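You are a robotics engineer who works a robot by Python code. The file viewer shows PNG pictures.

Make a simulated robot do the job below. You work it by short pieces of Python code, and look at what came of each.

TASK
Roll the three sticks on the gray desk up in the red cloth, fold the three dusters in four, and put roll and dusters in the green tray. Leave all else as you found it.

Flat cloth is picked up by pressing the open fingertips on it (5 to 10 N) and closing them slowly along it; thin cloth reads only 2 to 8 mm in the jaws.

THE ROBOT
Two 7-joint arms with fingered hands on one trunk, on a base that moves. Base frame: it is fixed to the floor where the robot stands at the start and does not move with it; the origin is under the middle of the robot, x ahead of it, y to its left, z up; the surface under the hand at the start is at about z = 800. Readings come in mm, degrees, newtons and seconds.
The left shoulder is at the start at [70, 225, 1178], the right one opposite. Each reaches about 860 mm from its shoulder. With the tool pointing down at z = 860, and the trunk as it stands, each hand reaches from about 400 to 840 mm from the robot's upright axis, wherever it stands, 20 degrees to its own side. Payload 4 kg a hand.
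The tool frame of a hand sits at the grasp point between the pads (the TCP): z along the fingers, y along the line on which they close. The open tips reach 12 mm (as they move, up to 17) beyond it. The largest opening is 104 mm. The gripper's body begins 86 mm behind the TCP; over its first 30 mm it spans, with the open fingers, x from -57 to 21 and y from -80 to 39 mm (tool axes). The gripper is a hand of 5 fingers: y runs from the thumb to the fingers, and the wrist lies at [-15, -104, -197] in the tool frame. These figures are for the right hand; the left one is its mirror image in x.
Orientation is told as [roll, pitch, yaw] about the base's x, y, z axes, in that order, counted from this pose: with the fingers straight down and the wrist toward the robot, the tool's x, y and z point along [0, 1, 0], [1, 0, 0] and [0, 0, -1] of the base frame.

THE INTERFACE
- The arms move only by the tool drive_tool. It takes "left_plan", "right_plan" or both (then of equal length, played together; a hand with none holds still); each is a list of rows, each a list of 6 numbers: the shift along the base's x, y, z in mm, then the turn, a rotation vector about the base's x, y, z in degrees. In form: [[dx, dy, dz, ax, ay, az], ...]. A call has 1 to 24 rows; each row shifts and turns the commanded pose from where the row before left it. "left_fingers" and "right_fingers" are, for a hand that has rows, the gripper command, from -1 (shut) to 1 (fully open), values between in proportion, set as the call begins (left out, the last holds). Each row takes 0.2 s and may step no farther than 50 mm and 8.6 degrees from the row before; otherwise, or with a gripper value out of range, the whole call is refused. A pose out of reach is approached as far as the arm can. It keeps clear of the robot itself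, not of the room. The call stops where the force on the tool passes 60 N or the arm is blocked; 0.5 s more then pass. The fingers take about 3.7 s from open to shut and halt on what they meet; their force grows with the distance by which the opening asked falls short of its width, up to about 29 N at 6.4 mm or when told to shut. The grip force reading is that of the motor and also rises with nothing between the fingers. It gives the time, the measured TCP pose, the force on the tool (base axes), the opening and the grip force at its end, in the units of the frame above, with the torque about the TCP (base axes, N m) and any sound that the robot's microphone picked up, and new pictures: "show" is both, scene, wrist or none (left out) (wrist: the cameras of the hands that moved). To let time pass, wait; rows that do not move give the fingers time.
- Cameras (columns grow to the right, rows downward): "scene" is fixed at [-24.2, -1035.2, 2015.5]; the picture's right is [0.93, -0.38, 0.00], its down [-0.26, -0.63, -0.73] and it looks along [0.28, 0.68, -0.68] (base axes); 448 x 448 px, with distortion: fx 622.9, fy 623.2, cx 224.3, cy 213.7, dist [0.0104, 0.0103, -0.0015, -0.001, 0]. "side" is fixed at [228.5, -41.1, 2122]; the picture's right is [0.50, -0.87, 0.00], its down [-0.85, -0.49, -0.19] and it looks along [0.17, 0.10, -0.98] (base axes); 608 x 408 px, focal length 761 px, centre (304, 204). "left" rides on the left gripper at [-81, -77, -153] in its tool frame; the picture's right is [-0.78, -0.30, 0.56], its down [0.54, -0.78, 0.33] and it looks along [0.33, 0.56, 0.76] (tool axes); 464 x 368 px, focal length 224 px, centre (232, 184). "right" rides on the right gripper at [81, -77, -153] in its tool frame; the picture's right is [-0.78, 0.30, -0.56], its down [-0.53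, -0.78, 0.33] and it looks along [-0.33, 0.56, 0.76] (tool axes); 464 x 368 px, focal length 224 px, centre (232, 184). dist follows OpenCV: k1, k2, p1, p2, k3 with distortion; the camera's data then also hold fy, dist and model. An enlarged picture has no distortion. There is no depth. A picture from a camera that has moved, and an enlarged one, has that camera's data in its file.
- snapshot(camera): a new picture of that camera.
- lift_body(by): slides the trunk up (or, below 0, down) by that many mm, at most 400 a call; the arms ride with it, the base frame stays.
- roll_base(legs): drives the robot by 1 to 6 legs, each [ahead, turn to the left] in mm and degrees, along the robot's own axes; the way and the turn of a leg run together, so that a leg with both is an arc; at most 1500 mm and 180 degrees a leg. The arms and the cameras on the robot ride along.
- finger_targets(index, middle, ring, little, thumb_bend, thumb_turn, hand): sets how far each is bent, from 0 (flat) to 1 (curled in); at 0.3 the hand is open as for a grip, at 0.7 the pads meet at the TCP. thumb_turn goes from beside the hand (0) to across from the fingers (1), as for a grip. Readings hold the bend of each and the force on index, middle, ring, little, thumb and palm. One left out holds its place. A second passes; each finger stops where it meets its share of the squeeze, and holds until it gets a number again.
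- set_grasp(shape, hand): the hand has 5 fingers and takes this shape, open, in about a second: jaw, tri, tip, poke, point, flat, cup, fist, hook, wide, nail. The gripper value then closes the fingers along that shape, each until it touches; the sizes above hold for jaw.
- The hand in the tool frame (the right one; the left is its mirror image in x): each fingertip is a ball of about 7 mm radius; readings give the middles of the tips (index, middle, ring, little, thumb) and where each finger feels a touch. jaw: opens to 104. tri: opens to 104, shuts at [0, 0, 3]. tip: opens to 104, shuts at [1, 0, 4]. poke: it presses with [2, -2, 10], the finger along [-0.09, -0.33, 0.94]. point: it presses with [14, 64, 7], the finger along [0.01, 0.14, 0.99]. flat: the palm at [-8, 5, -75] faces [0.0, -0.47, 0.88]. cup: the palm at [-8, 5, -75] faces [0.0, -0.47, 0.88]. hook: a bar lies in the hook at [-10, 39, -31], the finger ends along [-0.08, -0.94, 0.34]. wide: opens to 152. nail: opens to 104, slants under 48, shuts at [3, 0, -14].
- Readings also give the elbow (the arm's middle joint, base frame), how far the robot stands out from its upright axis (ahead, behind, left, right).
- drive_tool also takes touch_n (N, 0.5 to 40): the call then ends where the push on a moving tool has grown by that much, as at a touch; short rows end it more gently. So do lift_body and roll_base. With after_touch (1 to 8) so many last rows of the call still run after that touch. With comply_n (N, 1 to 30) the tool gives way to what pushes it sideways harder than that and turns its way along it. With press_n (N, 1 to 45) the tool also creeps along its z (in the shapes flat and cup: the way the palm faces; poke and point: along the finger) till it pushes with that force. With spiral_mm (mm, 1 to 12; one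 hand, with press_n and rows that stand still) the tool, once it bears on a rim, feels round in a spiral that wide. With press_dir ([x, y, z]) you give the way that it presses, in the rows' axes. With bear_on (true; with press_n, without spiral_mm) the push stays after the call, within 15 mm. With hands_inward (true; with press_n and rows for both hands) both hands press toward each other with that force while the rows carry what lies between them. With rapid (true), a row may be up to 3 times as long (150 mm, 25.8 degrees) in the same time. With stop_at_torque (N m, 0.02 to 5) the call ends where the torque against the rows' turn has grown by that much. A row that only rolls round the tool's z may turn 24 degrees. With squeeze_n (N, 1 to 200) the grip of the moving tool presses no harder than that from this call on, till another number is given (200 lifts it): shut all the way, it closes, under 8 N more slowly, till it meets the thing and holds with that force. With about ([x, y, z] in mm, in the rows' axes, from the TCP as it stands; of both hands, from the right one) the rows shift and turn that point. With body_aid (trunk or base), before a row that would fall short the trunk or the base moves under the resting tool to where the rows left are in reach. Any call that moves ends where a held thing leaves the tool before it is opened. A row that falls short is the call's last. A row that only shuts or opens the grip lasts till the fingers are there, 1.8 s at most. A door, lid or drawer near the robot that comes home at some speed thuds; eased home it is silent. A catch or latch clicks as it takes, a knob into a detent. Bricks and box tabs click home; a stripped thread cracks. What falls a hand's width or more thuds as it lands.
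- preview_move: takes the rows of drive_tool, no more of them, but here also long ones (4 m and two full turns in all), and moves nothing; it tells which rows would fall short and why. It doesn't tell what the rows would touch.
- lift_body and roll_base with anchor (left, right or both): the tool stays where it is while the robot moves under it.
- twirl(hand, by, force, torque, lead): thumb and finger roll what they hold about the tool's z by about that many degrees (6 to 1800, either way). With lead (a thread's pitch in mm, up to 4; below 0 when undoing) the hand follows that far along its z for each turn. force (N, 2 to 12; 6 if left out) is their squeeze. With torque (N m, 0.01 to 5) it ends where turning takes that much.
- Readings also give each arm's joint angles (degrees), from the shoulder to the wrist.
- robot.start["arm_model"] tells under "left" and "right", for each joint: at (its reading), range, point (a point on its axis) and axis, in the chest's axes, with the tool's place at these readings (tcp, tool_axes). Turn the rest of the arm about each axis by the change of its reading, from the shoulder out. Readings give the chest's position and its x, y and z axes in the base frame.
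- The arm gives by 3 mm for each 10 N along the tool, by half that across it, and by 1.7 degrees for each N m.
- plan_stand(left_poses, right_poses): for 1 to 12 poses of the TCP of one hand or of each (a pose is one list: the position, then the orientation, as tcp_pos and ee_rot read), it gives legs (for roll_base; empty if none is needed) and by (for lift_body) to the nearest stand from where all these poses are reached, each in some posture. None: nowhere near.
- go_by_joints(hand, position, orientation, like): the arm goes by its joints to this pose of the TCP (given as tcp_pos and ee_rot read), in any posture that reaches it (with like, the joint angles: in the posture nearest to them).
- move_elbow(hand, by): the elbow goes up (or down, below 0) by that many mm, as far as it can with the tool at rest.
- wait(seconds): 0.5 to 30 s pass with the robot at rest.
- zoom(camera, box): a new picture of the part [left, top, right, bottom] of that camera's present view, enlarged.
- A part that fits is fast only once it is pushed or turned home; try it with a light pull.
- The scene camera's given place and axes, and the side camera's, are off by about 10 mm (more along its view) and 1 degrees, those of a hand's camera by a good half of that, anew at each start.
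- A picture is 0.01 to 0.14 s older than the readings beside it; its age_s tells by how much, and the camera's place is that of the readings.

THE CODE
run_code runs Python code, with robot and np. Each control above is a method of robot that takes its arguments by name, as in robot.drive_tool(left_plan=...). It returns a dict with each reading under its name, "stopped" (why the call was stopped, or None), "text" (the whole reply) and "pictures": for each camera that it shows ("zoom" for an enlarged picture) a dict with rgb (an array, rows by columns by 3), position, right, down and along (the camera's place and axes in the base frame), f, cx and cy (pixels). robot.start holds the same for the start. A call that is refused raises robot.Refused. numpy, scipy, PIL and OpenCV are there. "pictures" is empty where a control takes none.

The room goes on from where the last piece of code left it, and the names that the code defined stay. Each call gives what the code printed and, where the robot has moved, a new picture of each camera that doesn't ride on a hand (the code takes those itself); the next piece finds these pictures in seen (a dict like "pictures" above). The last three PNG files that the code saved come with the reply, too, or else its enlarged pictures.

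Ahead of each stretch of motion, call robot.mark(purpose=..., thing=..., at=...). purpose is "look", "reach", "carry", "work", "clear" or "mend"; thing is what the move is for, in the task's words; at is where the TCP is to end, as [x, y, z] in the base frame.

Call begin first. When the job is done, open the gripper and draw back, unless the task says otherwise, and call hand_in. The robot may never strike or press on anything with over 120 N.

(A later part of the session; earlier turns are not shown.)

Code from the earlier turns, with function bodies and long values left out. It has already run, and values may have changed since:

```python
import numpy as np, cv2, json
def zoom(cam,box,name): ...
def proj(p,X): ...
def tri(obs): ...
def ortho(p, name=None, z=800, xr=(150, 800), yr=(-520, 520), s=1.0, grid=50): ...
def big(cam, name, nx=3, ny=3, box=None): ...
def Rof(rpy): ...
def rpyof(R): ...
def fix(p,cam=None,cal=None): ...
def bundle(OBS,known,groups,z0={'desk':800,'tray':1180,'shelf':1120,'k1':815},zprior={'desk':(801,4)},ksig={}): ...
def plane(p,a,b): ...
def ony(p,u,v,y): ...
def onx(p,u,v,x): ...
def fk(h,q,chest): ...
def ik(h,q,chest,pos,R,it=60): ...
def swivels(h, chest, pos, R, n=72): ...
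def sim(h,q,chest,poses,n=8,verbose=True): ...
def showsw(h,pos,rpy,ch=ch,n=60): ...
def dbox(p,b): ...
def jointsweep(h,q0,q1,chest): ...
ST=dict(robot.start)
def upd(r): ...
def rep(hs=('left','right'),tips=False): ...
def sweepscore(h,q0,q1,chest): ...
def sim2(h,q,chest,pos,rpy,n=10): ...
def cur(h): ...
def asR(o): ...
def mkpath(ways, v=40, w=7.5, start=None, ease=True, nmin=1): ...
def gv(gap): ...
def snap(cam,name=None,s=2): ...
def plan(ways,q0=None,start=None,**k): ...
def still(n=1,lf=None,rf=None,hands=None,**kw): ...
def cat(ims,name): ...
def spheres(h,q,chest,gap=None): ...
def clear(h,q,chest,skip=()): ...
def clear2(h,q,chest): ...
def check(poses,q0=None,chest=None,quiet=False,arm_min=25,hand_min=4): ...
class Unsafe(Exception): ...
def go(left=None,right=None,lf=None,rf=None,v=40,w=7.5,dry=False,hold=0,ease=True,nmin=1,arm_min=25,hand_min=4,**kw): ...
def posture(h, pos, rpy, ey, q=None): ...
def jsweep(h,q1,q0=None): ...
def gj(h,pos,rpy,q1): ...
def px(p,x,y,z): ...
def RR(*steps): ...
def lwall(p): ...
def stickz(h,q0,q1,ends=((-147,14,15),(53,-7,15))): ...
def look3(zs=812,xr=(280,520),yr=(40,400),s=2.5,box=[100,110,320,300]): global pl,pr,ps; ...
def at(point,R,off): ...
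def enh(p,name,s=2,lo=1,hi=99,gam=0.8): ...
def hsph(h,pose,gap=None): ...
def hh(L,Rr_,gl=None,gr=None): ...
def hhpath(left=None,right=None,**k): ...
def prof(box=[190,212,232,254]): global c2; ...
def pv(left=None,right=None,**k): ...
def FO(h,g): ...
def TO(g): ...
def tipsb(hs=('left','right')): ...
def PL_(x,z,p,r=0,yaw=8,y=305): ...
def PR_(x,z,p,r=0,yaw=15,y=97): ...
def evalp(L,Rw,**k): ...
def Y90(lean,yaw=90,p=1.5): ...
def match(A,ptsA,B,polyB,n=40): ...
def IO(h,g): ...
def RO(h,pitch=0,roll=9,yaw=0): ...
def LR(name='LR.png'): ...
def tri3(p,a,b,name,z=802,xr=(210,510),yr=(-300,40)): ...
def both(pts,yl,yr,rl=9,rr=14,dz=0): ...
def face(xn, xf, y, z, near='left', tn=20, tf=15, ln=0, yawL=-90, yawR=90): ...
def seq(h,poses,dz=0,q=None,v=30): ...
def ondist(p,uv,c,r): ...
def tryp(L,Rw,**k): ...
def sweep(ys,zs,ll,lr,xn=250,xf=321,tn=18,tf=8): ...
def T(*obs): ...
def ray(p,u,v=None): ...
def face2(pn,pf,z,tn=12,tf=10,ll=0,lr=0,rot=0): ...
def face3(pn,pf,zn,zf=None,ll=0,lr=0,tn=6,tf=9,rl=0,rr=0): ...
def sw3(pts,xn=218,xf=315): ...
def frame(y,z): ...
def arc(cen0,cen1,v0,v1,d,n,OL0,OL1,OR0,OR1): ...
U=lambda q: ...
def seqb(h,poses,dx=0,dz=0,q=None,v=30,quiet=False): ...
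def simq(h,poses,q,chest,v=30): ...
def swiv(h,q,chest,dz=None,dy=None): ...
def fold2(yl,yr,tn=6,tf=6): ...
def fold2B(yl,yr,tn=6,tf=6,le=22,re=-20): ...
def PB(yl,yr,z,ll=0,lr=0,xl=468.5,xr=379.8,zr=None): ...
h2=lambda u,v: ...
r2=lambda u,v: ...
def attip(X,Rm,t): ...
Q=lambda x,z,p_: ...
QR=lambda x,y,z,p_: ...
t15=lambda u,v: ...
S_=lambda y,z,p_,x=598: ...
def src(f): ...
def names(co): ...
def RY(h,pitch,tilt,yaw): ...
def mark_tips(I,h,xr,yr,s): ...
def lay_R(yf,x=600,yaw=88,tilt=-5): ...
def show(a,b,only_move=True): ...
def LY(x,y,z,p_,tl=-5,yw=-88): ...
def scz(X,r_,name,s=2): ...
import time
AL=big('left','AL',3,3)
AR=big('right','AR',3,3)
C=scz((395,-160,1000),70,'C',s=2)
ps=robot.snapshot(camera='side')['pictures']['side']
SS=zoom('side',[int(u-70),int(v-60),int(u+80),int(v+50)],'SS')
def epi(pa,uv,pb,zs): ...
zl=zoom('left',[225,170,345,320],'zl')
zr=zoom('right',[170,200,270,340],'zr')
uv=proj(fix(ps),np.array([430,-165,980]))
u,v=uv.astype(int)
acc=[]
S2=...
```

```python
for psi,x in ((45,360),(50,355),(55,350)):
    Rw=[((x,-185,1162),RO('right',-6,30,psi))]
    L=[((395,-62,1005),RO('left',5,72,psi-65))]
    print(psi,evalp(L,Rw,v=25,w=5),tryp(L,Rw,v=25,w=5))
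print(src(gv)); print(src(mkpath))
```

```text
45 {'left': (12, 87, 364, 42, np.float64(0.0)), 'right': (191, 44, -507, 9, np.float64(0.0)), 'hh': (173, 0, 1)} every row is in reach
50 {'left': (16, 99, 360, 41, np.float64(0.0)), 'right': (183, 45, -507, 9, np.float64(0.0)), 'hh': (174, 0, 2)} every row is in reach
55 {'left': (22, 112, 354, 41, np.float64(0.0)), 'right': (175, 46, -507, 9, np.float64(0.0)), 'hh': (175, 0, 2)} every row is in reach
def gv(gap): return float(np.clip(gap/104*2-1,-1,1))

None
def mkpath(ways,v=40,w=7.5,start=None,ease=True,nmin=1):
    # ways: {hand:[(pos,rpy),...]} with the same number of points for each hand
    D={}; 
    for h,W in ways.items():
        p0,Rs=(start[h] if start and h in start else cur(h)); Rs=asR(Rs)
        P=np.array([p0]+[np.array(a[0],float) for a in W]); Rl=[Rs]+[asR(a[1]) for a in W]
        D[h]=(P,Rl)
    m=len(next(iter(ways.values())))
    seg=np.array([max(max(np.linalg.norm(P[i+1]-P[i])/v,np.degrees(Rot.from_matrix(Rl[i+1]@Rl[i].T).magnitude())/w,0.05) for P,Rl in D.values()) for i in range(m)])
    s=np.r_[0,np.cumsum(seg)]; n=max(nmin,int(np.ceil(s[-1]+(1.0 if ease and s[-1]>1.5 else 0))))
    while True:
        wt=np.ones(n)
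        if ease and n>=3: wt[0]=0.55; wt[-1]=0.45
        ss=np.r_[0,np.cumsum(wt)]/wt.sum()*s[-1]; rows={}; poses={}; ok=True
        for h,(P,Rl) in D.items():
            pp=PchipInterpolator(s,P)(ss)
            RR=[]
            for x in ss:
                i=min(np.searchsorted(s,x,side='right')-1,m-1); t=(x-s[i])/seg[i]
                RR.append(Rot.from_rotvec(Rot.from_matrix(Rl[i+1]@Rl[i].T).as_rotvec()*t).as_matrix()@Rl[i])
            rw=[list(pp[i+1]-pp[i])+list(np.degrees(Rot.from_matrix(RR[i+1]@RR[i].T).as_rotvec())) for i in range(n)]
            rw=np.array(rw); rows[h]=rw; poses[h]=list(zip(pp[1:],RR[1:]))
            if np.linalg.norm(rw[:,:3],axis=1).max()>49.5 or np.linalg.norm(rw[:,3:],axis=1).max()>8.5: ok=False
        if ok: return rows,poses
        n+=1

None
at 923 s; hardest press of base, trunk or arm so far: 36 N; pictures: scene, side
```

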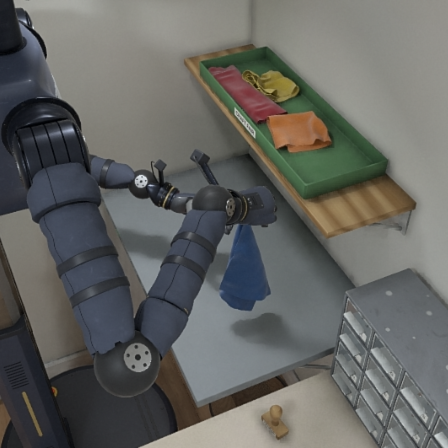

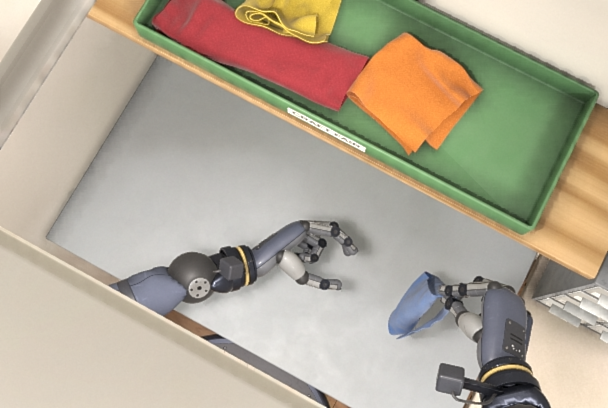

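```python
for psi,x,y,phi in ((65,350,-215,0),(70,350,-215,5),(65,355,-225,0)):
    Rw=[((x,y,1162),RO('right',-6,30,psi))]
    L=[((385,y+128,1005),RO('left',5,72,phi))]
    print(psi,evalp(L,Rw,v=25,w=5),tryp(L,Rw,v=25,w=5))
```

```text
65 {'left': (64, 137, 311, 37, np.float64(0.0)), 'right': (162, 41, -504, 9, np.float64(0.0)), 'hh': (175, 4, 1)} every row is in reach
70 {'left': (65, 139, 310, 32, np.float64(0.0)), 'right': (149, 39, -497, 9, np.float64(0.0)), 'hh': (173, 4, 1)} every row is in reach
65 {'left': (64, 137, 311, 35, np.float64(0.0)), 'right': (162, 38, -505, 9, np.float64(0.0)), 'hh': (175, 0, 2)} every row is in reach
at 923 s; hardest press of base, trunk or arm so far: 36 N; pictures: scene, side
```

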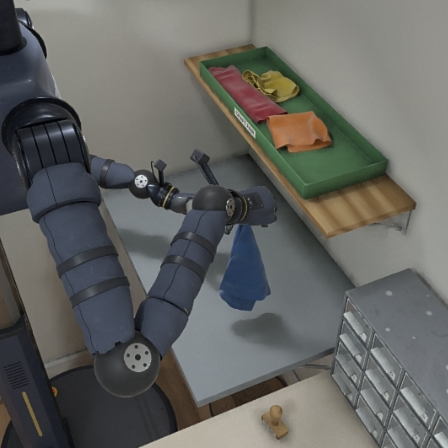

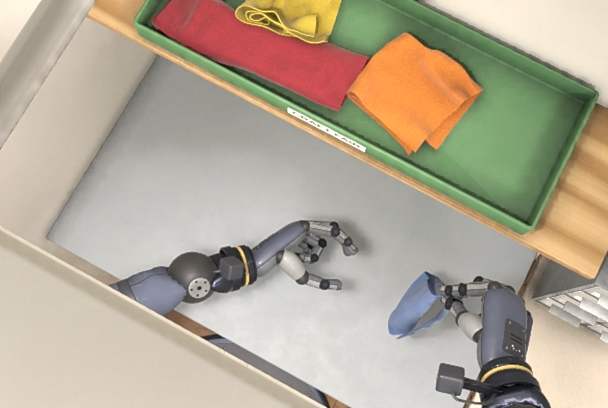

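```python
robot.mark(purpose='mend',thing='blue duster, second corner',at=[362,-95,1005])
go(left=[((362,-95,1005),RO('left',5,72,2))],right=[((350,-215,1162),RO('right',-6,30,68))],lf=gv(32),v=22,w=5)
rep()
def sidez(X,name='S2',w=60,h=40,s=2,n=2):
    ps=robot.snapshot(camera='side')['pictures']['side']; ps['cam']='side'
    u,v=proj(fix(ps),np.array(X,float)).astype(int); acc=[]
    for i in range(n):
        p=robot.zoom(camera='side',box=[int(max(u-w,0)),int(max(v-h,0)),int(min(u+w,608)),int(min(v+h,408))])['pictures']['zoom']; acc.append(np.asarray(p['rgb']).astype(float))
    p['cam']='side'; p['rgb']=np.mean(acc,0); enh(p,name+'_e',s=s,lo=0.3,hi=90,gam=0.7); return p
AL=big('left','AL',3,3)
S2=sidez((360,-160,1000),w=70,h=47)
AR=big('right','AR',2,2)
```

```text
t 926.2 stopped None chest [-36.4, -0.3, 1440.6]
left [362.0, -95.8, 1005.6] [-71.9, 5.1, 2.5] F [1.2, 2.4, -0.9] gap 32.9 grip 0.0 ff [0.1, 0.0, 0.0, 0.1, 0.1, 0.0] 
   q [-8.0, 9.8, -35.0, 96.1, 53.2, -18.2, 30.2] elbow [5.0, 270.0, 1114.0] clear 106 ('fore0.0', 'lwall')
right [350.0, -216.7, 1161.9] [29.9, -6.0, 67.8] F [2.6, -0.7, 0.8] gap 0.0 grip 14.7 ff [0.1, 0.0, 0.0, 0.1, 0.0, 0.0] 
   q [24.8, 57.7, -28.0, 105.2, 110.3, -80.2, -32.0] elbow [127.0, -499.0, 1281.0] clear 46 ('hand8', 'shelf')
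at 937 s; hardest press of base, trunk or arm so far: 36 N; pictures: scene, side, AL.png, S2_e.png, AR.png
```

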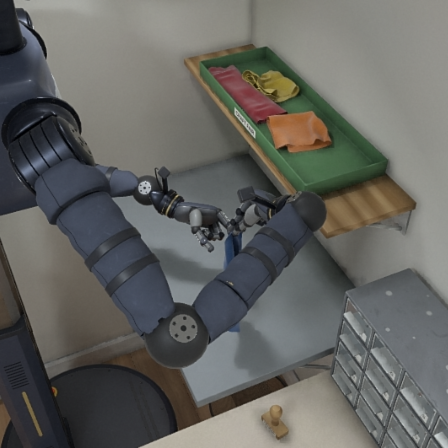

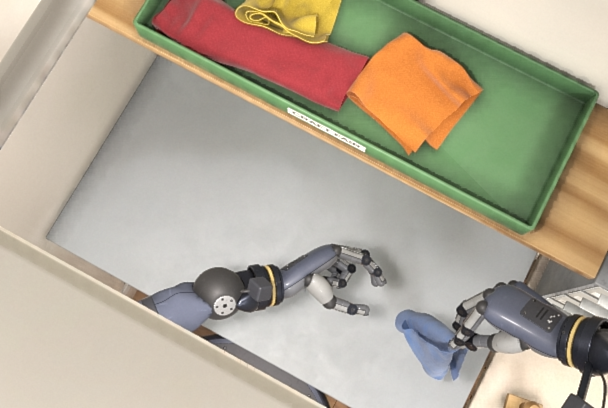

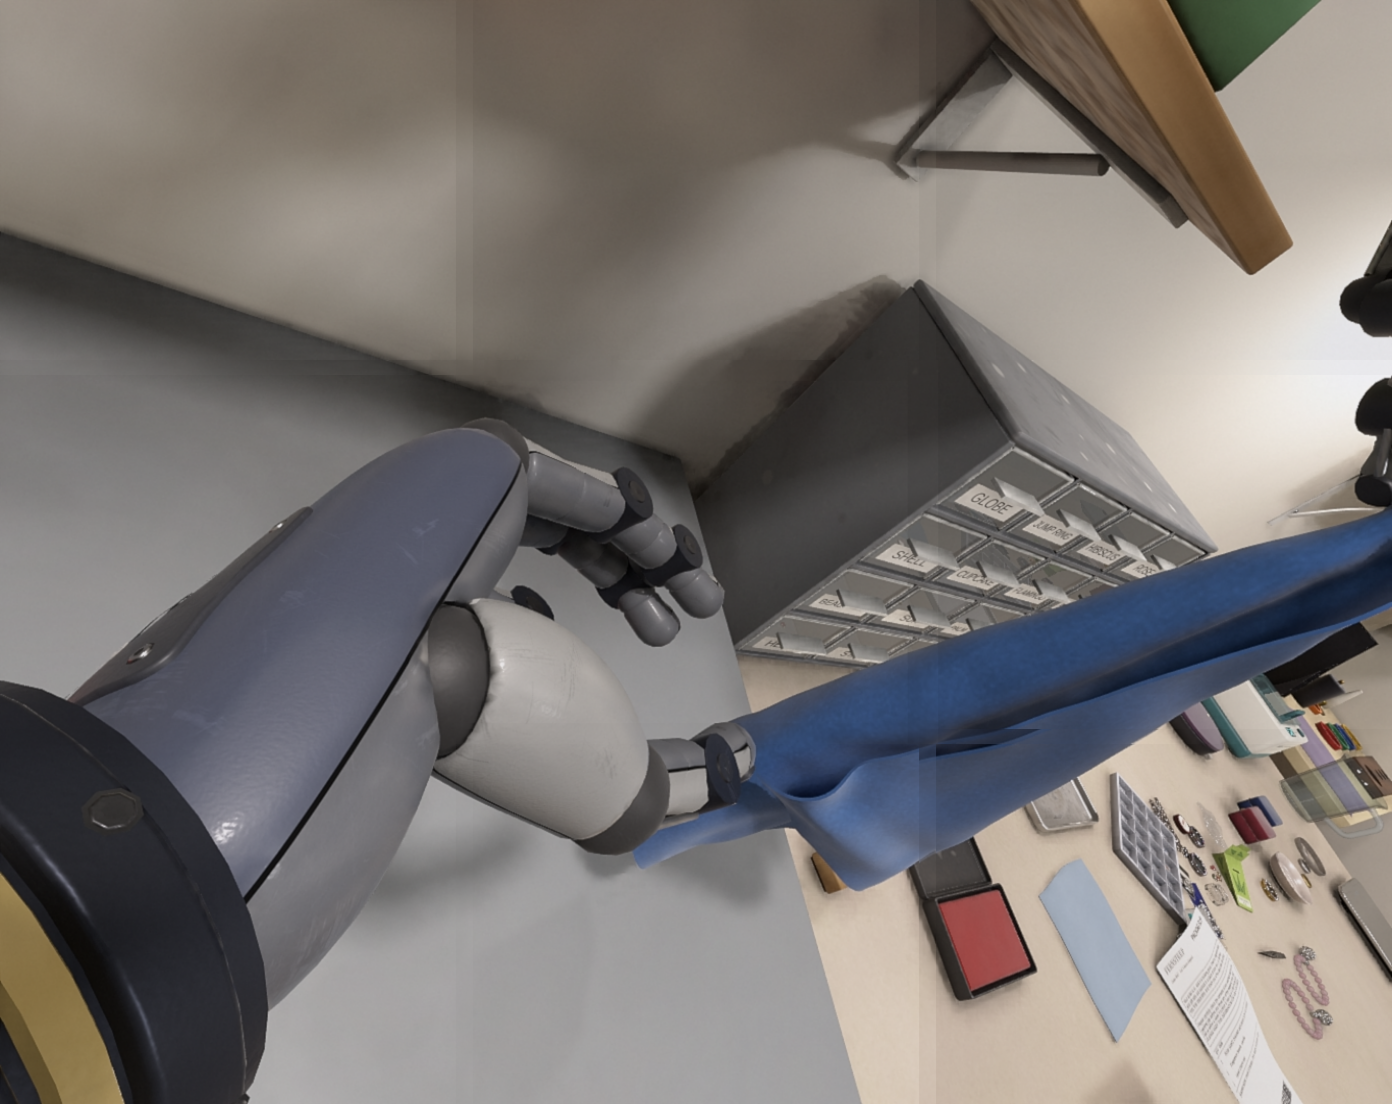

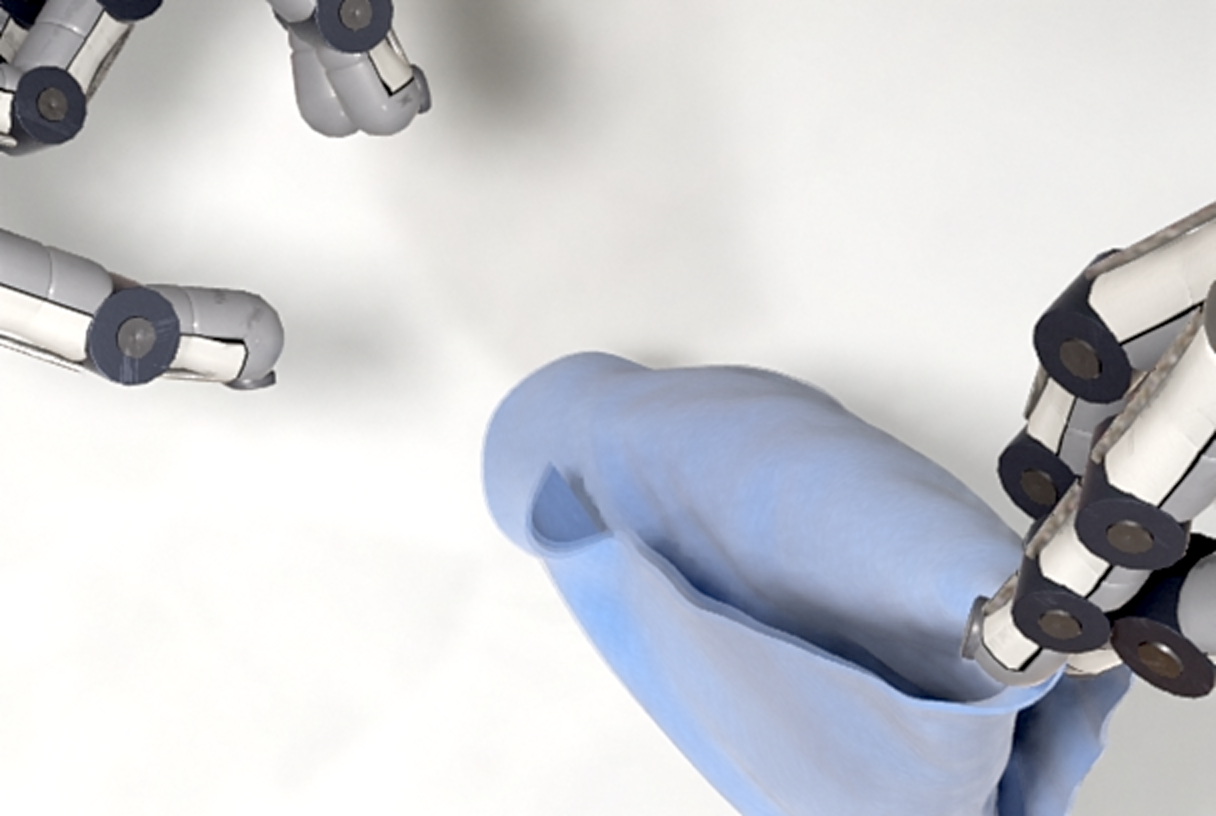

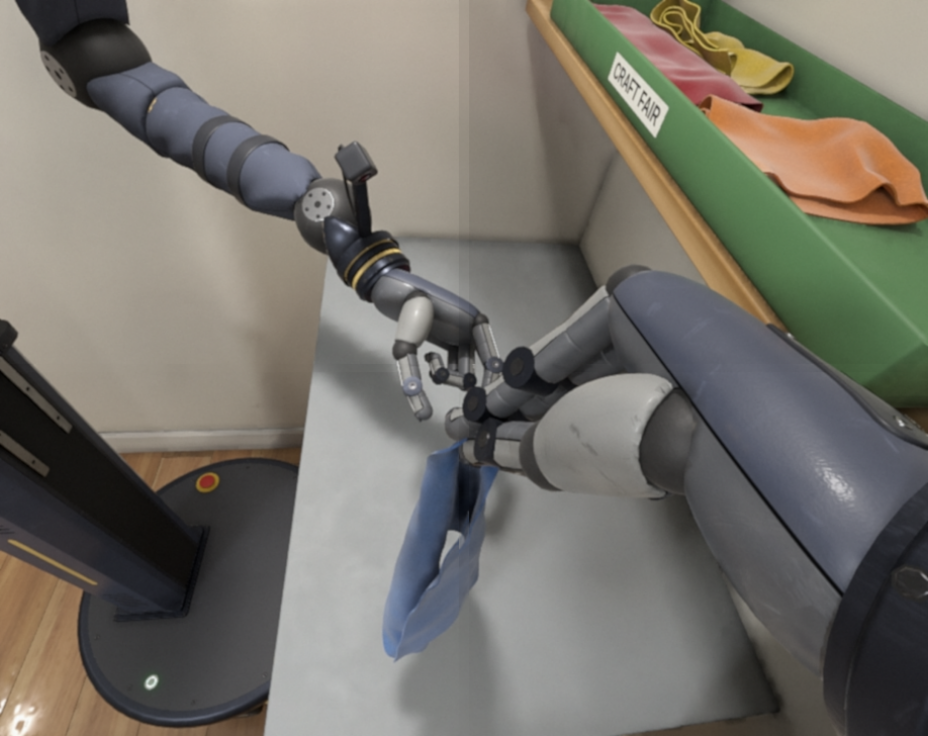

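```python
S2=sidez((345,-160,980),w=45,h=30,s=2)
def hz(cam,X,name,r=45,s=2.4,n=2):
    p0=robot.snapshot(camera=cam)['pictures'][cam]; p0['cam']=cam
    u,v=proj(fix(p0),np.array(X,float)).astype(int); acc=[]
    rw=int(r*464/368)
    for i in range(n):
        p=robot.zoom(camera=cam,box=[int(max(u-rw,0)),int(max(v-r,0)),int(min(u+rw,464)),int(min(v+r,368))])['pictures']['zoom']; acc.append(np.asarray(p['rgb']).astype(float))
    p['cam']=cam; p['rgb']=np.mean(acc,0); enh(p,name+'_e',s=s,lo=0.3,hi=80,gam=0.7); return p
zl=hz('left',(345,-165,985),'zl',r=48,s=2.5)
C=scz((345,-165,970),40,'C',s=2)
```

```text
C (448, 448, 3) 3488.3 225.3 -130.7
at 945 s; hardest press of base, trunk or arm so far: 36 N; pictures: zl_e.png, C.png, C_e.png
```

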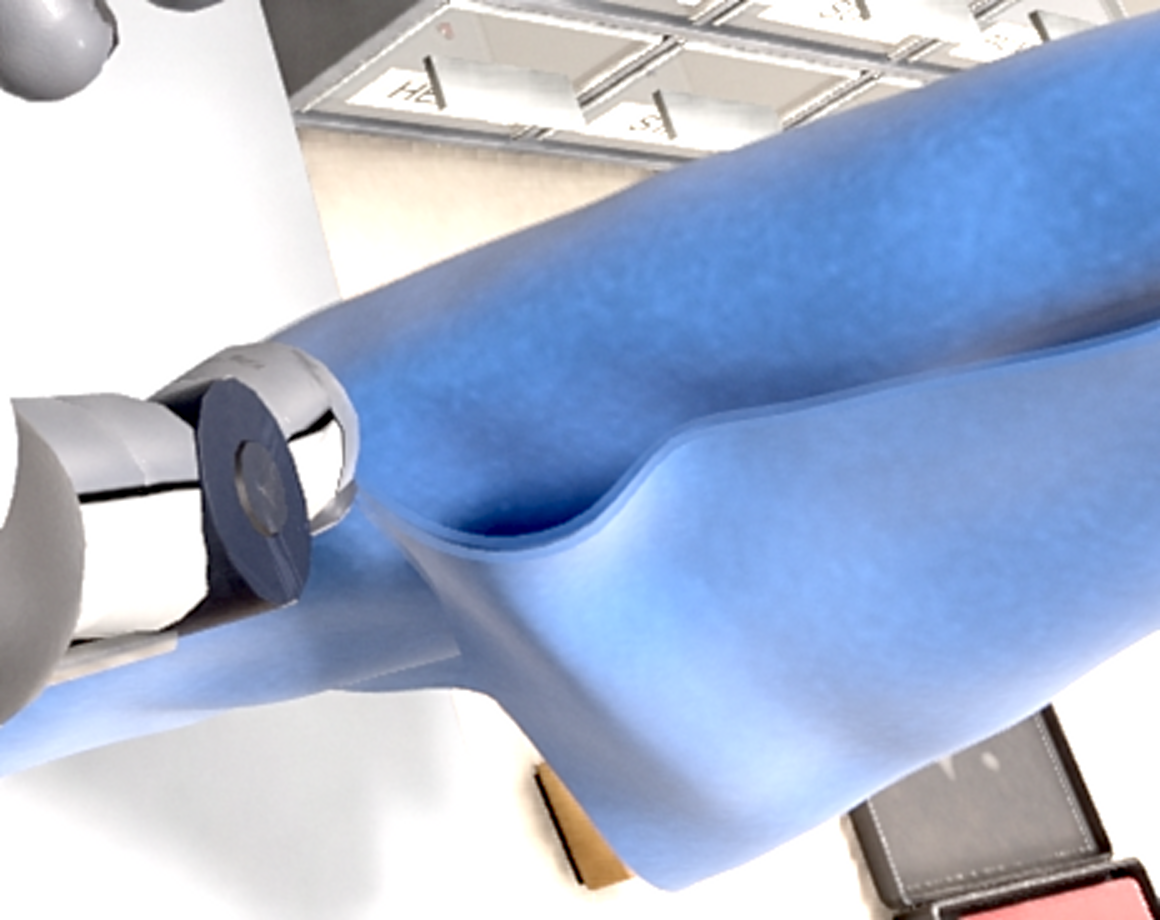

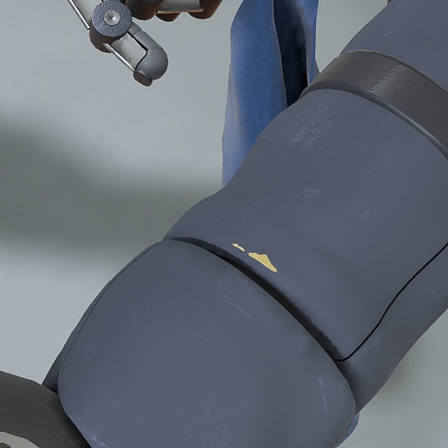

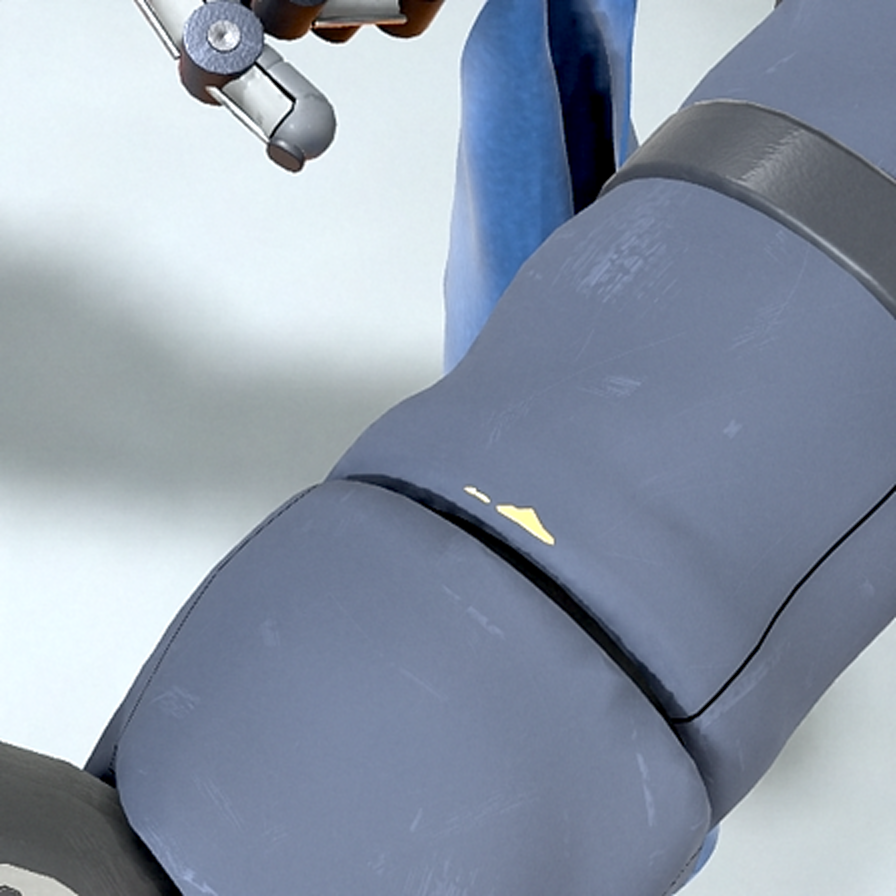

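```python
zl=hz('left',(345,-165,985),'zl',r=48,s=2.5,n=1)
S2=sidez((345,-160,980),w=45,h=30,s=2,n=1)
```

```text
at 945 s; hardest press of base, trunk or arm so far: 36 N; pictures: zl_e.png, S2_e.png
```

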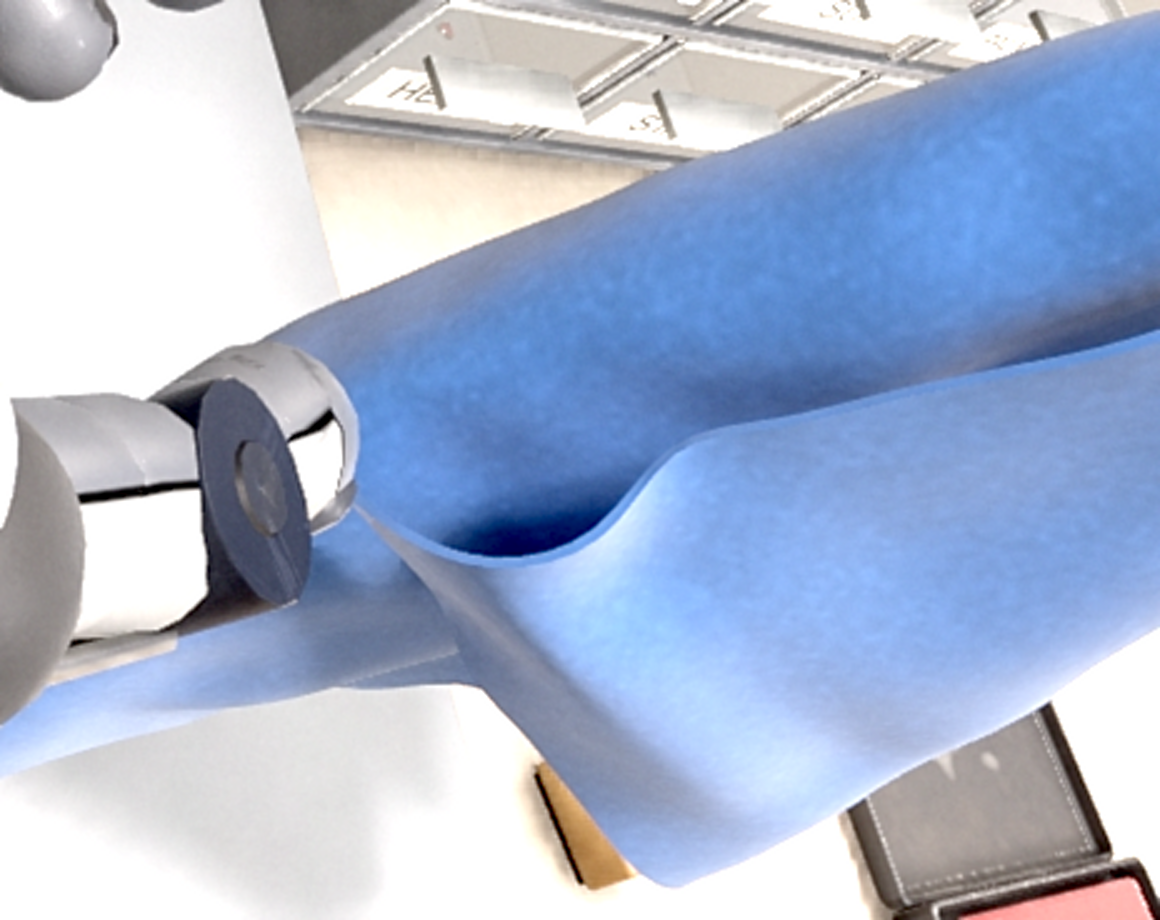

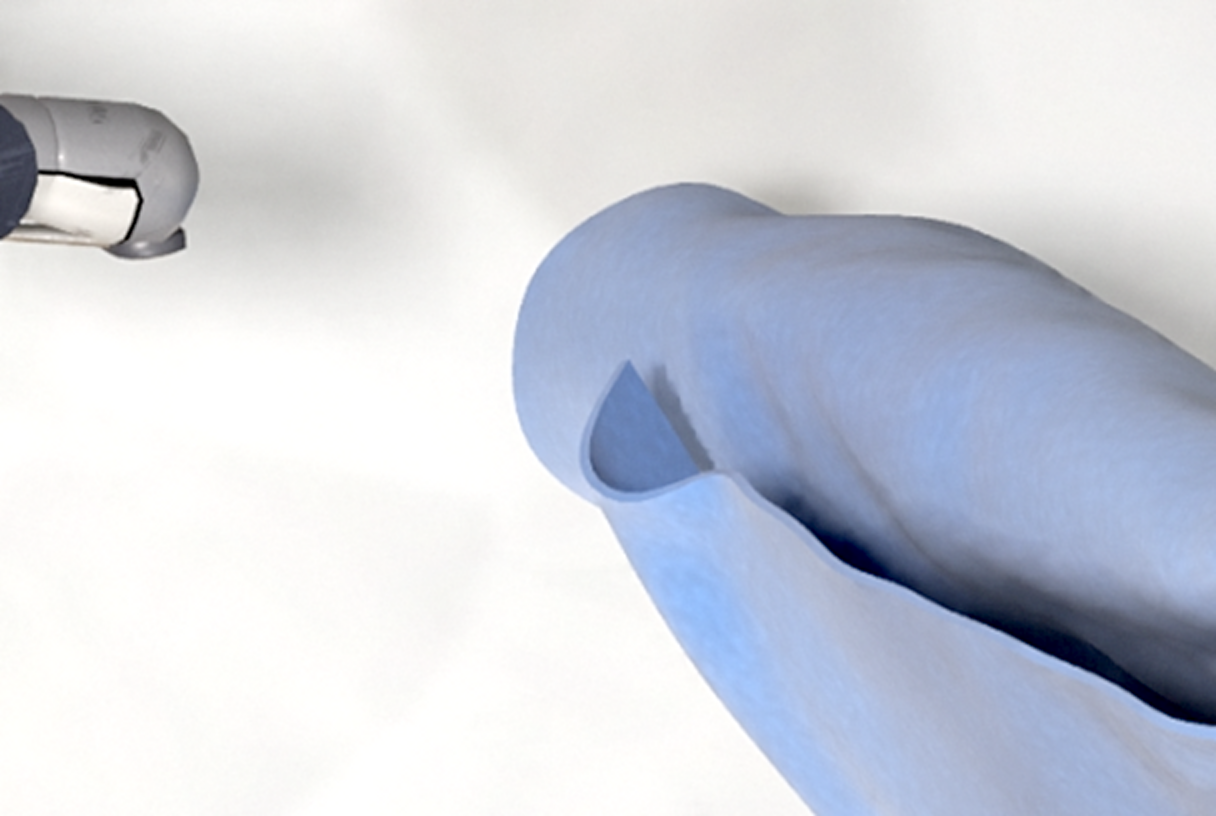

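```python
for nm,a,b in (('tip',(355,503),(628,360)),('bulge',(510,562),(600,490)),('kink',(690,440),(728,473))):
    print(nm,T((zl,(a[0]/2.5,a[1]/2.5)),(S2,(b[0]/2,b[1]/2))))
polyS=np.array([(628,360),(600,400),(585,450),(600,488),(640,498),(700,475),(728,473),(770,505),(850,570),(1000,635),(1150,705),(1210,725)])/2
ptsL=np.array([(355,503),(400,533),(450,555),(510,562),(580,545),(630,497),(690,440),(800,412),(950,380),(1150,332)])/2.5
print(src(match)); print(match(fix(zl),ptsL,fix(S2),polyS))
tipsb(('left',))
for t in ST['left_fingertips']:
    p,R=cur('left'); X=p+asR(R)@np.array(t); print(X.round(0),(2*proj(fix(S2),X)).round(0),(2.5*proj(fix(zl),X)).round(0))
```

```text
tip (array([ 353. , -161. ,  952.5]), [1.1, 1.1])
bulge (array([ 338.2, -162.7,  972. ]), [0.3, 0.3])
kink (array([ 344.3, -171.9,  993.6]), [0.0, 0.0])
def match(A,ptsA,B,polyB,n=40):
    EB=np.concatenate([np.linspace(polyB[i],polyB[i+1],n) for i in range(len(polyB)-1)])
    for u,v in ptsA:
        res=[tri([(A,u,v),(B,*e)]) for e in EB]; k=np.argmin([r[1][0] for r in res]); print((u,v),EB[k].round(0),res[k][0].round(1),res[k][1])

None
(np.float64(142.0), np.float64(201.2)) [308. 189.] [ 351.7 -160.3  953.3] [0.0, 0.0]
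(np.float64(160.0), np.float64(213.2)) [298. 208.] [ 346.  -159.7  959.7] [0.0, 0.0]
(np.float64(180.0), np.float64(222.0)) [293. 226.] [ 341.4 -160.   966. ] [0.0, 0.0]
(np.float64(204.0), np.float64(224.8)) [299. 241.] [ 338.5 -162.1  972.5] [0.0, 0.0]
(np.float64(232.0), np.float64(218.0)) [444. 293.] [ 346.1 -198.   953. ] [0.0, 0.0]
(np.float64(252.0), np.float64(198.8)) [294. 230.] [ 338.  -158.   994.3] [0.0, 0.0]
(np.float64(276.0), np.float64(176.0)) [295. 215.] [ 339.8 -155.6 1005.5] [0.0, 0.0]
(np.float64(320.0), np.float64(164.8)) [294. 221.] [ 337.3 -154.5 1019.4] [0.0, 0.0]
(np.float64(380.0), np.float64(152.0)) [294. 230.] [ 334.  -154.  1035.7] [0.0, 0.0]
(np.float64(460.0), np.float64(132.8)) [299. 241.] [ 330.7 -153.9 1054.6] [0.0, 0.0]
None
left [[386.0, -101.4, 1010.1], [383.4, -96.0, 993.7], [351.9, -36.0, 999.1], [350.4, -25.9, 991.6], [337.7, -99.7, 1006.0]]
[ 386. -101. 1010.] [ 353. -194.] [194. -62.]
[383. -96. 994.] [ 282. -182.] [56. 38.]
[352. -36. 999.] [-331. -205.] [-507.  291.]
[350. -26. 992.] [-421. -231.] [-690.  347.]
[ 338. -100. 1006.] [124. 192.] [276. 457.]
at 945 s; hardest press of base, trunk or arm so far: 36 N; pictures: none, as the robot has not moved
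```

```python
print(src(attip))
Rl=RO('left',1,73,14)
ft=np.array([0.3,22.5+7.5,4.6])
def tcp_for(tip,Rm,off): return np.array(tip,float)-asR(Rm)@np.array(off,float)
W=[(tcp_for((344,-132,981),Rl,ft),Rl),(tcp_for((346,-162,976),Rl,ft),Rl)]
print(W[-1][0],evalp(W,None,v=14,w=5))
robot.mark(purpose='reach',thing='blue duster, second corner',at=W[-1][0].round(0).tolist())
go(left=W,lf=gv(45),v=12,w=4)
rep(('left',)); tipsb(('left',))
time.sleep(1.0)
zl=hz('left',(345,-165,985),'zl',r=60,s=2.5,n=1)
S2=sidez((340,-165,980),w=45,h=30,s=2,n=1)
```

```text
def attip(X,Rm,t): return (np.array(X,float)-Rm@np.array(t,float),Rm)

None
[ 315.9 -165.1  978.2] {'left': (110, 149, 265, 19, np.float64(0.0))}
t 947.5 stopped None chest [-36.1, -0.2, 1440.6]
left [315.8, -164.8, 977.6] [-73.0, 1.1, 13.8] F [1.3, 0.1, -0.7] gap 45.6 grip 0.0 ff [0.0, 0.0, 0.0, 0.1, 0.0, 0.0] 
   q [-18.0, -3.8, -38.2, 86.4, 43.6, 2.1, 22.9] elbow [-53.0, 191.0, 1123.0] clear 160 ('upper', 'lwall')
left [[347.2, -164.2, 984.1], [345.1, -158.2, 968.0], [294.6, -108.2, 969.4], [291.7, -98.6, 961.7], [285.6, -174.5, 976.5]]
at 950 s; hardest press of base, trunk or arm so far: 36 N; pictures: scene, side, zl_e.png, S2_e.png
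```

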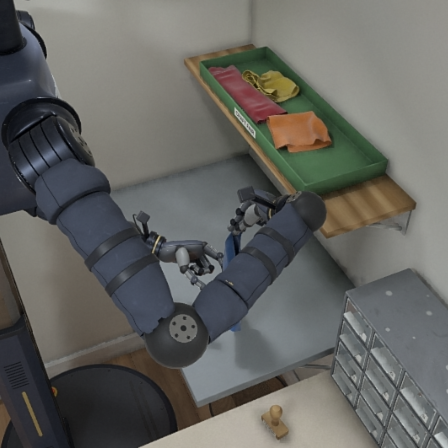

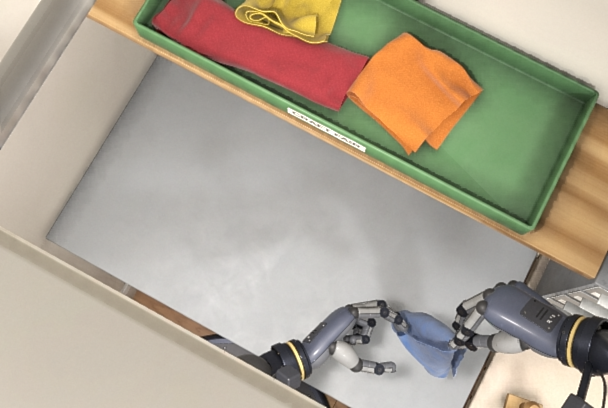

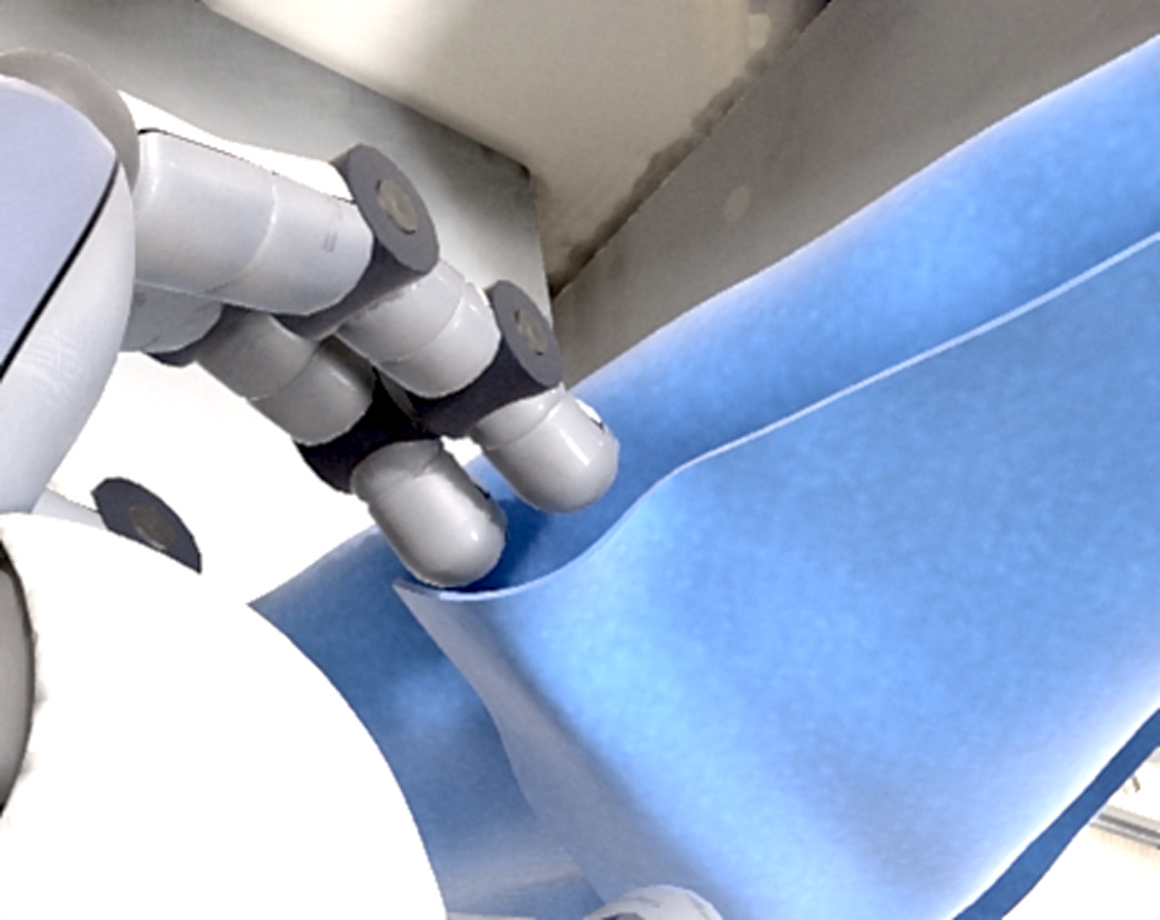

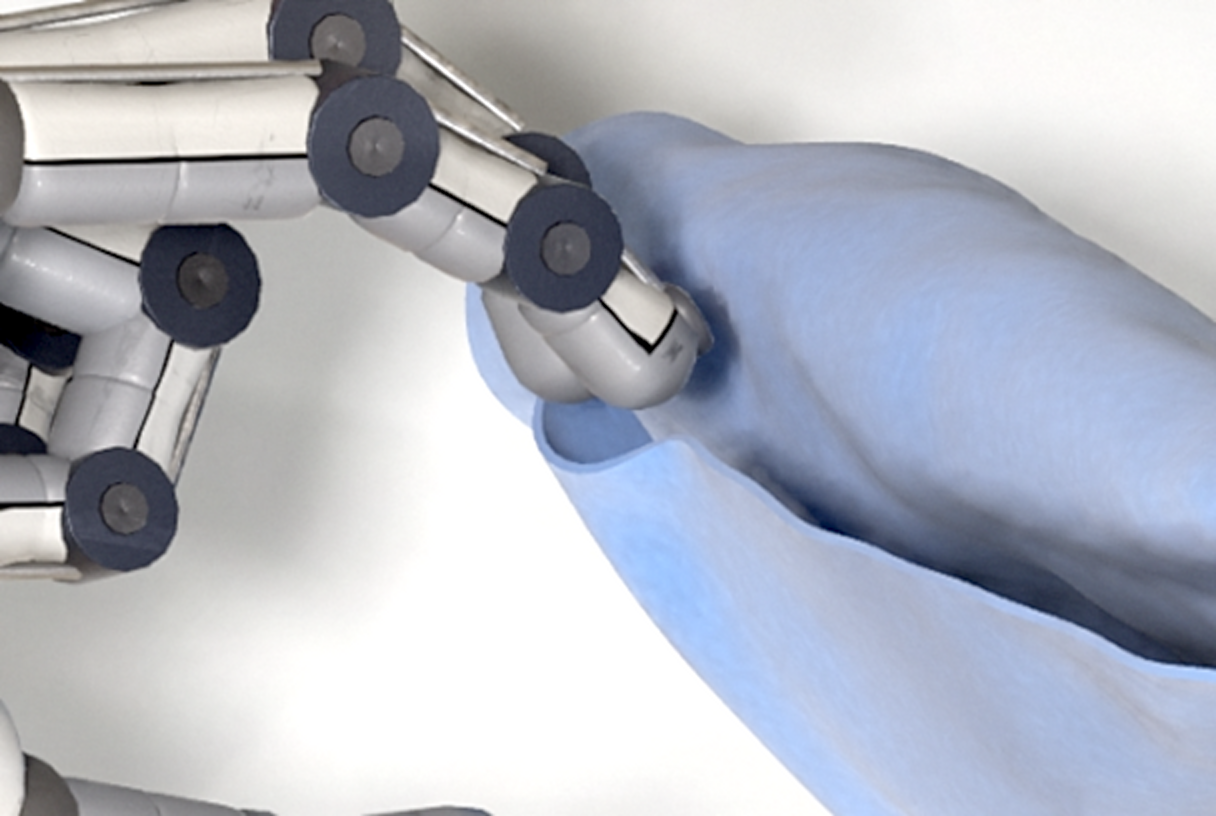

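```python
for nm,a,b in (('bulge',(490,597),(570,465)),('kink',(675,470),(680,440))):
    print(nm,T((zl,(a[0]/2.5,a[1]/2.5)),(S2,(b[0]/2,b[1]/2))))
for t in ST['left_fingertips'][:2]:
    p,R=cur('left'); X=p+asR(R)@np.array(t); print(X.round(0),(2*proj(fix(S2),X)).round(0),(2.5*proj(fix(zl),X)).round(0))
W=[(tcp_for((341,-169,974),Rl,ft),Rl),(tcp_for((334,-177,970),Rl,ft),Rl)]
go(left=W,v=3.5,w=4)
rep(('left',)); tipsb(('left',))
time.sleep(1.0)
zl=hz('left',(335,-175,980),'zl',r=60,s=2.5,n=1)
S2=sidez((335,-175,980),w=45,h=30,s=2,n=1)
```

```text
bulge (array([ 334.9, -164. ,  967.7]), [1.4, 1.4])
kink (array([ 339.9, -171.5,  993.9]), [0.1, 0.1])
[ 347. -164.  984.] [638. 350.] [569. 452.]
[ 345. -158.  968.] [562. 346.] [455. 524.]
t 951.3 stopped None chest [-36.6, -0.4, 1439.9]
left [303.4, -180.2, 972.2] [-73.0, 1.1, 13.8] F [2.8, 1.3, -0.7] gap 45.6 grip 0.0 ff [0.0, 0.1, 0.0, 0.1, 0.0, 0.0] 
   q [-17.5, -4.1, -41.4, 84.1, 55.2, 5.7, 11.6] elbow [-51.0, 188.0, 1122.0] clear 161 ('upper', 'lwall')
left [[334.8, -179.6, 978.7], [332.7, -173.6, 962.6], [282.2, -123.6, 964.0], [279.3, -114.0, 956.3], [273.2, -189.9, 971.1]]
at 951 s; hardest press of base, trunk or arm so far: 36 N; pictures: scene, side, zl_e.png, S2_e.png
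```

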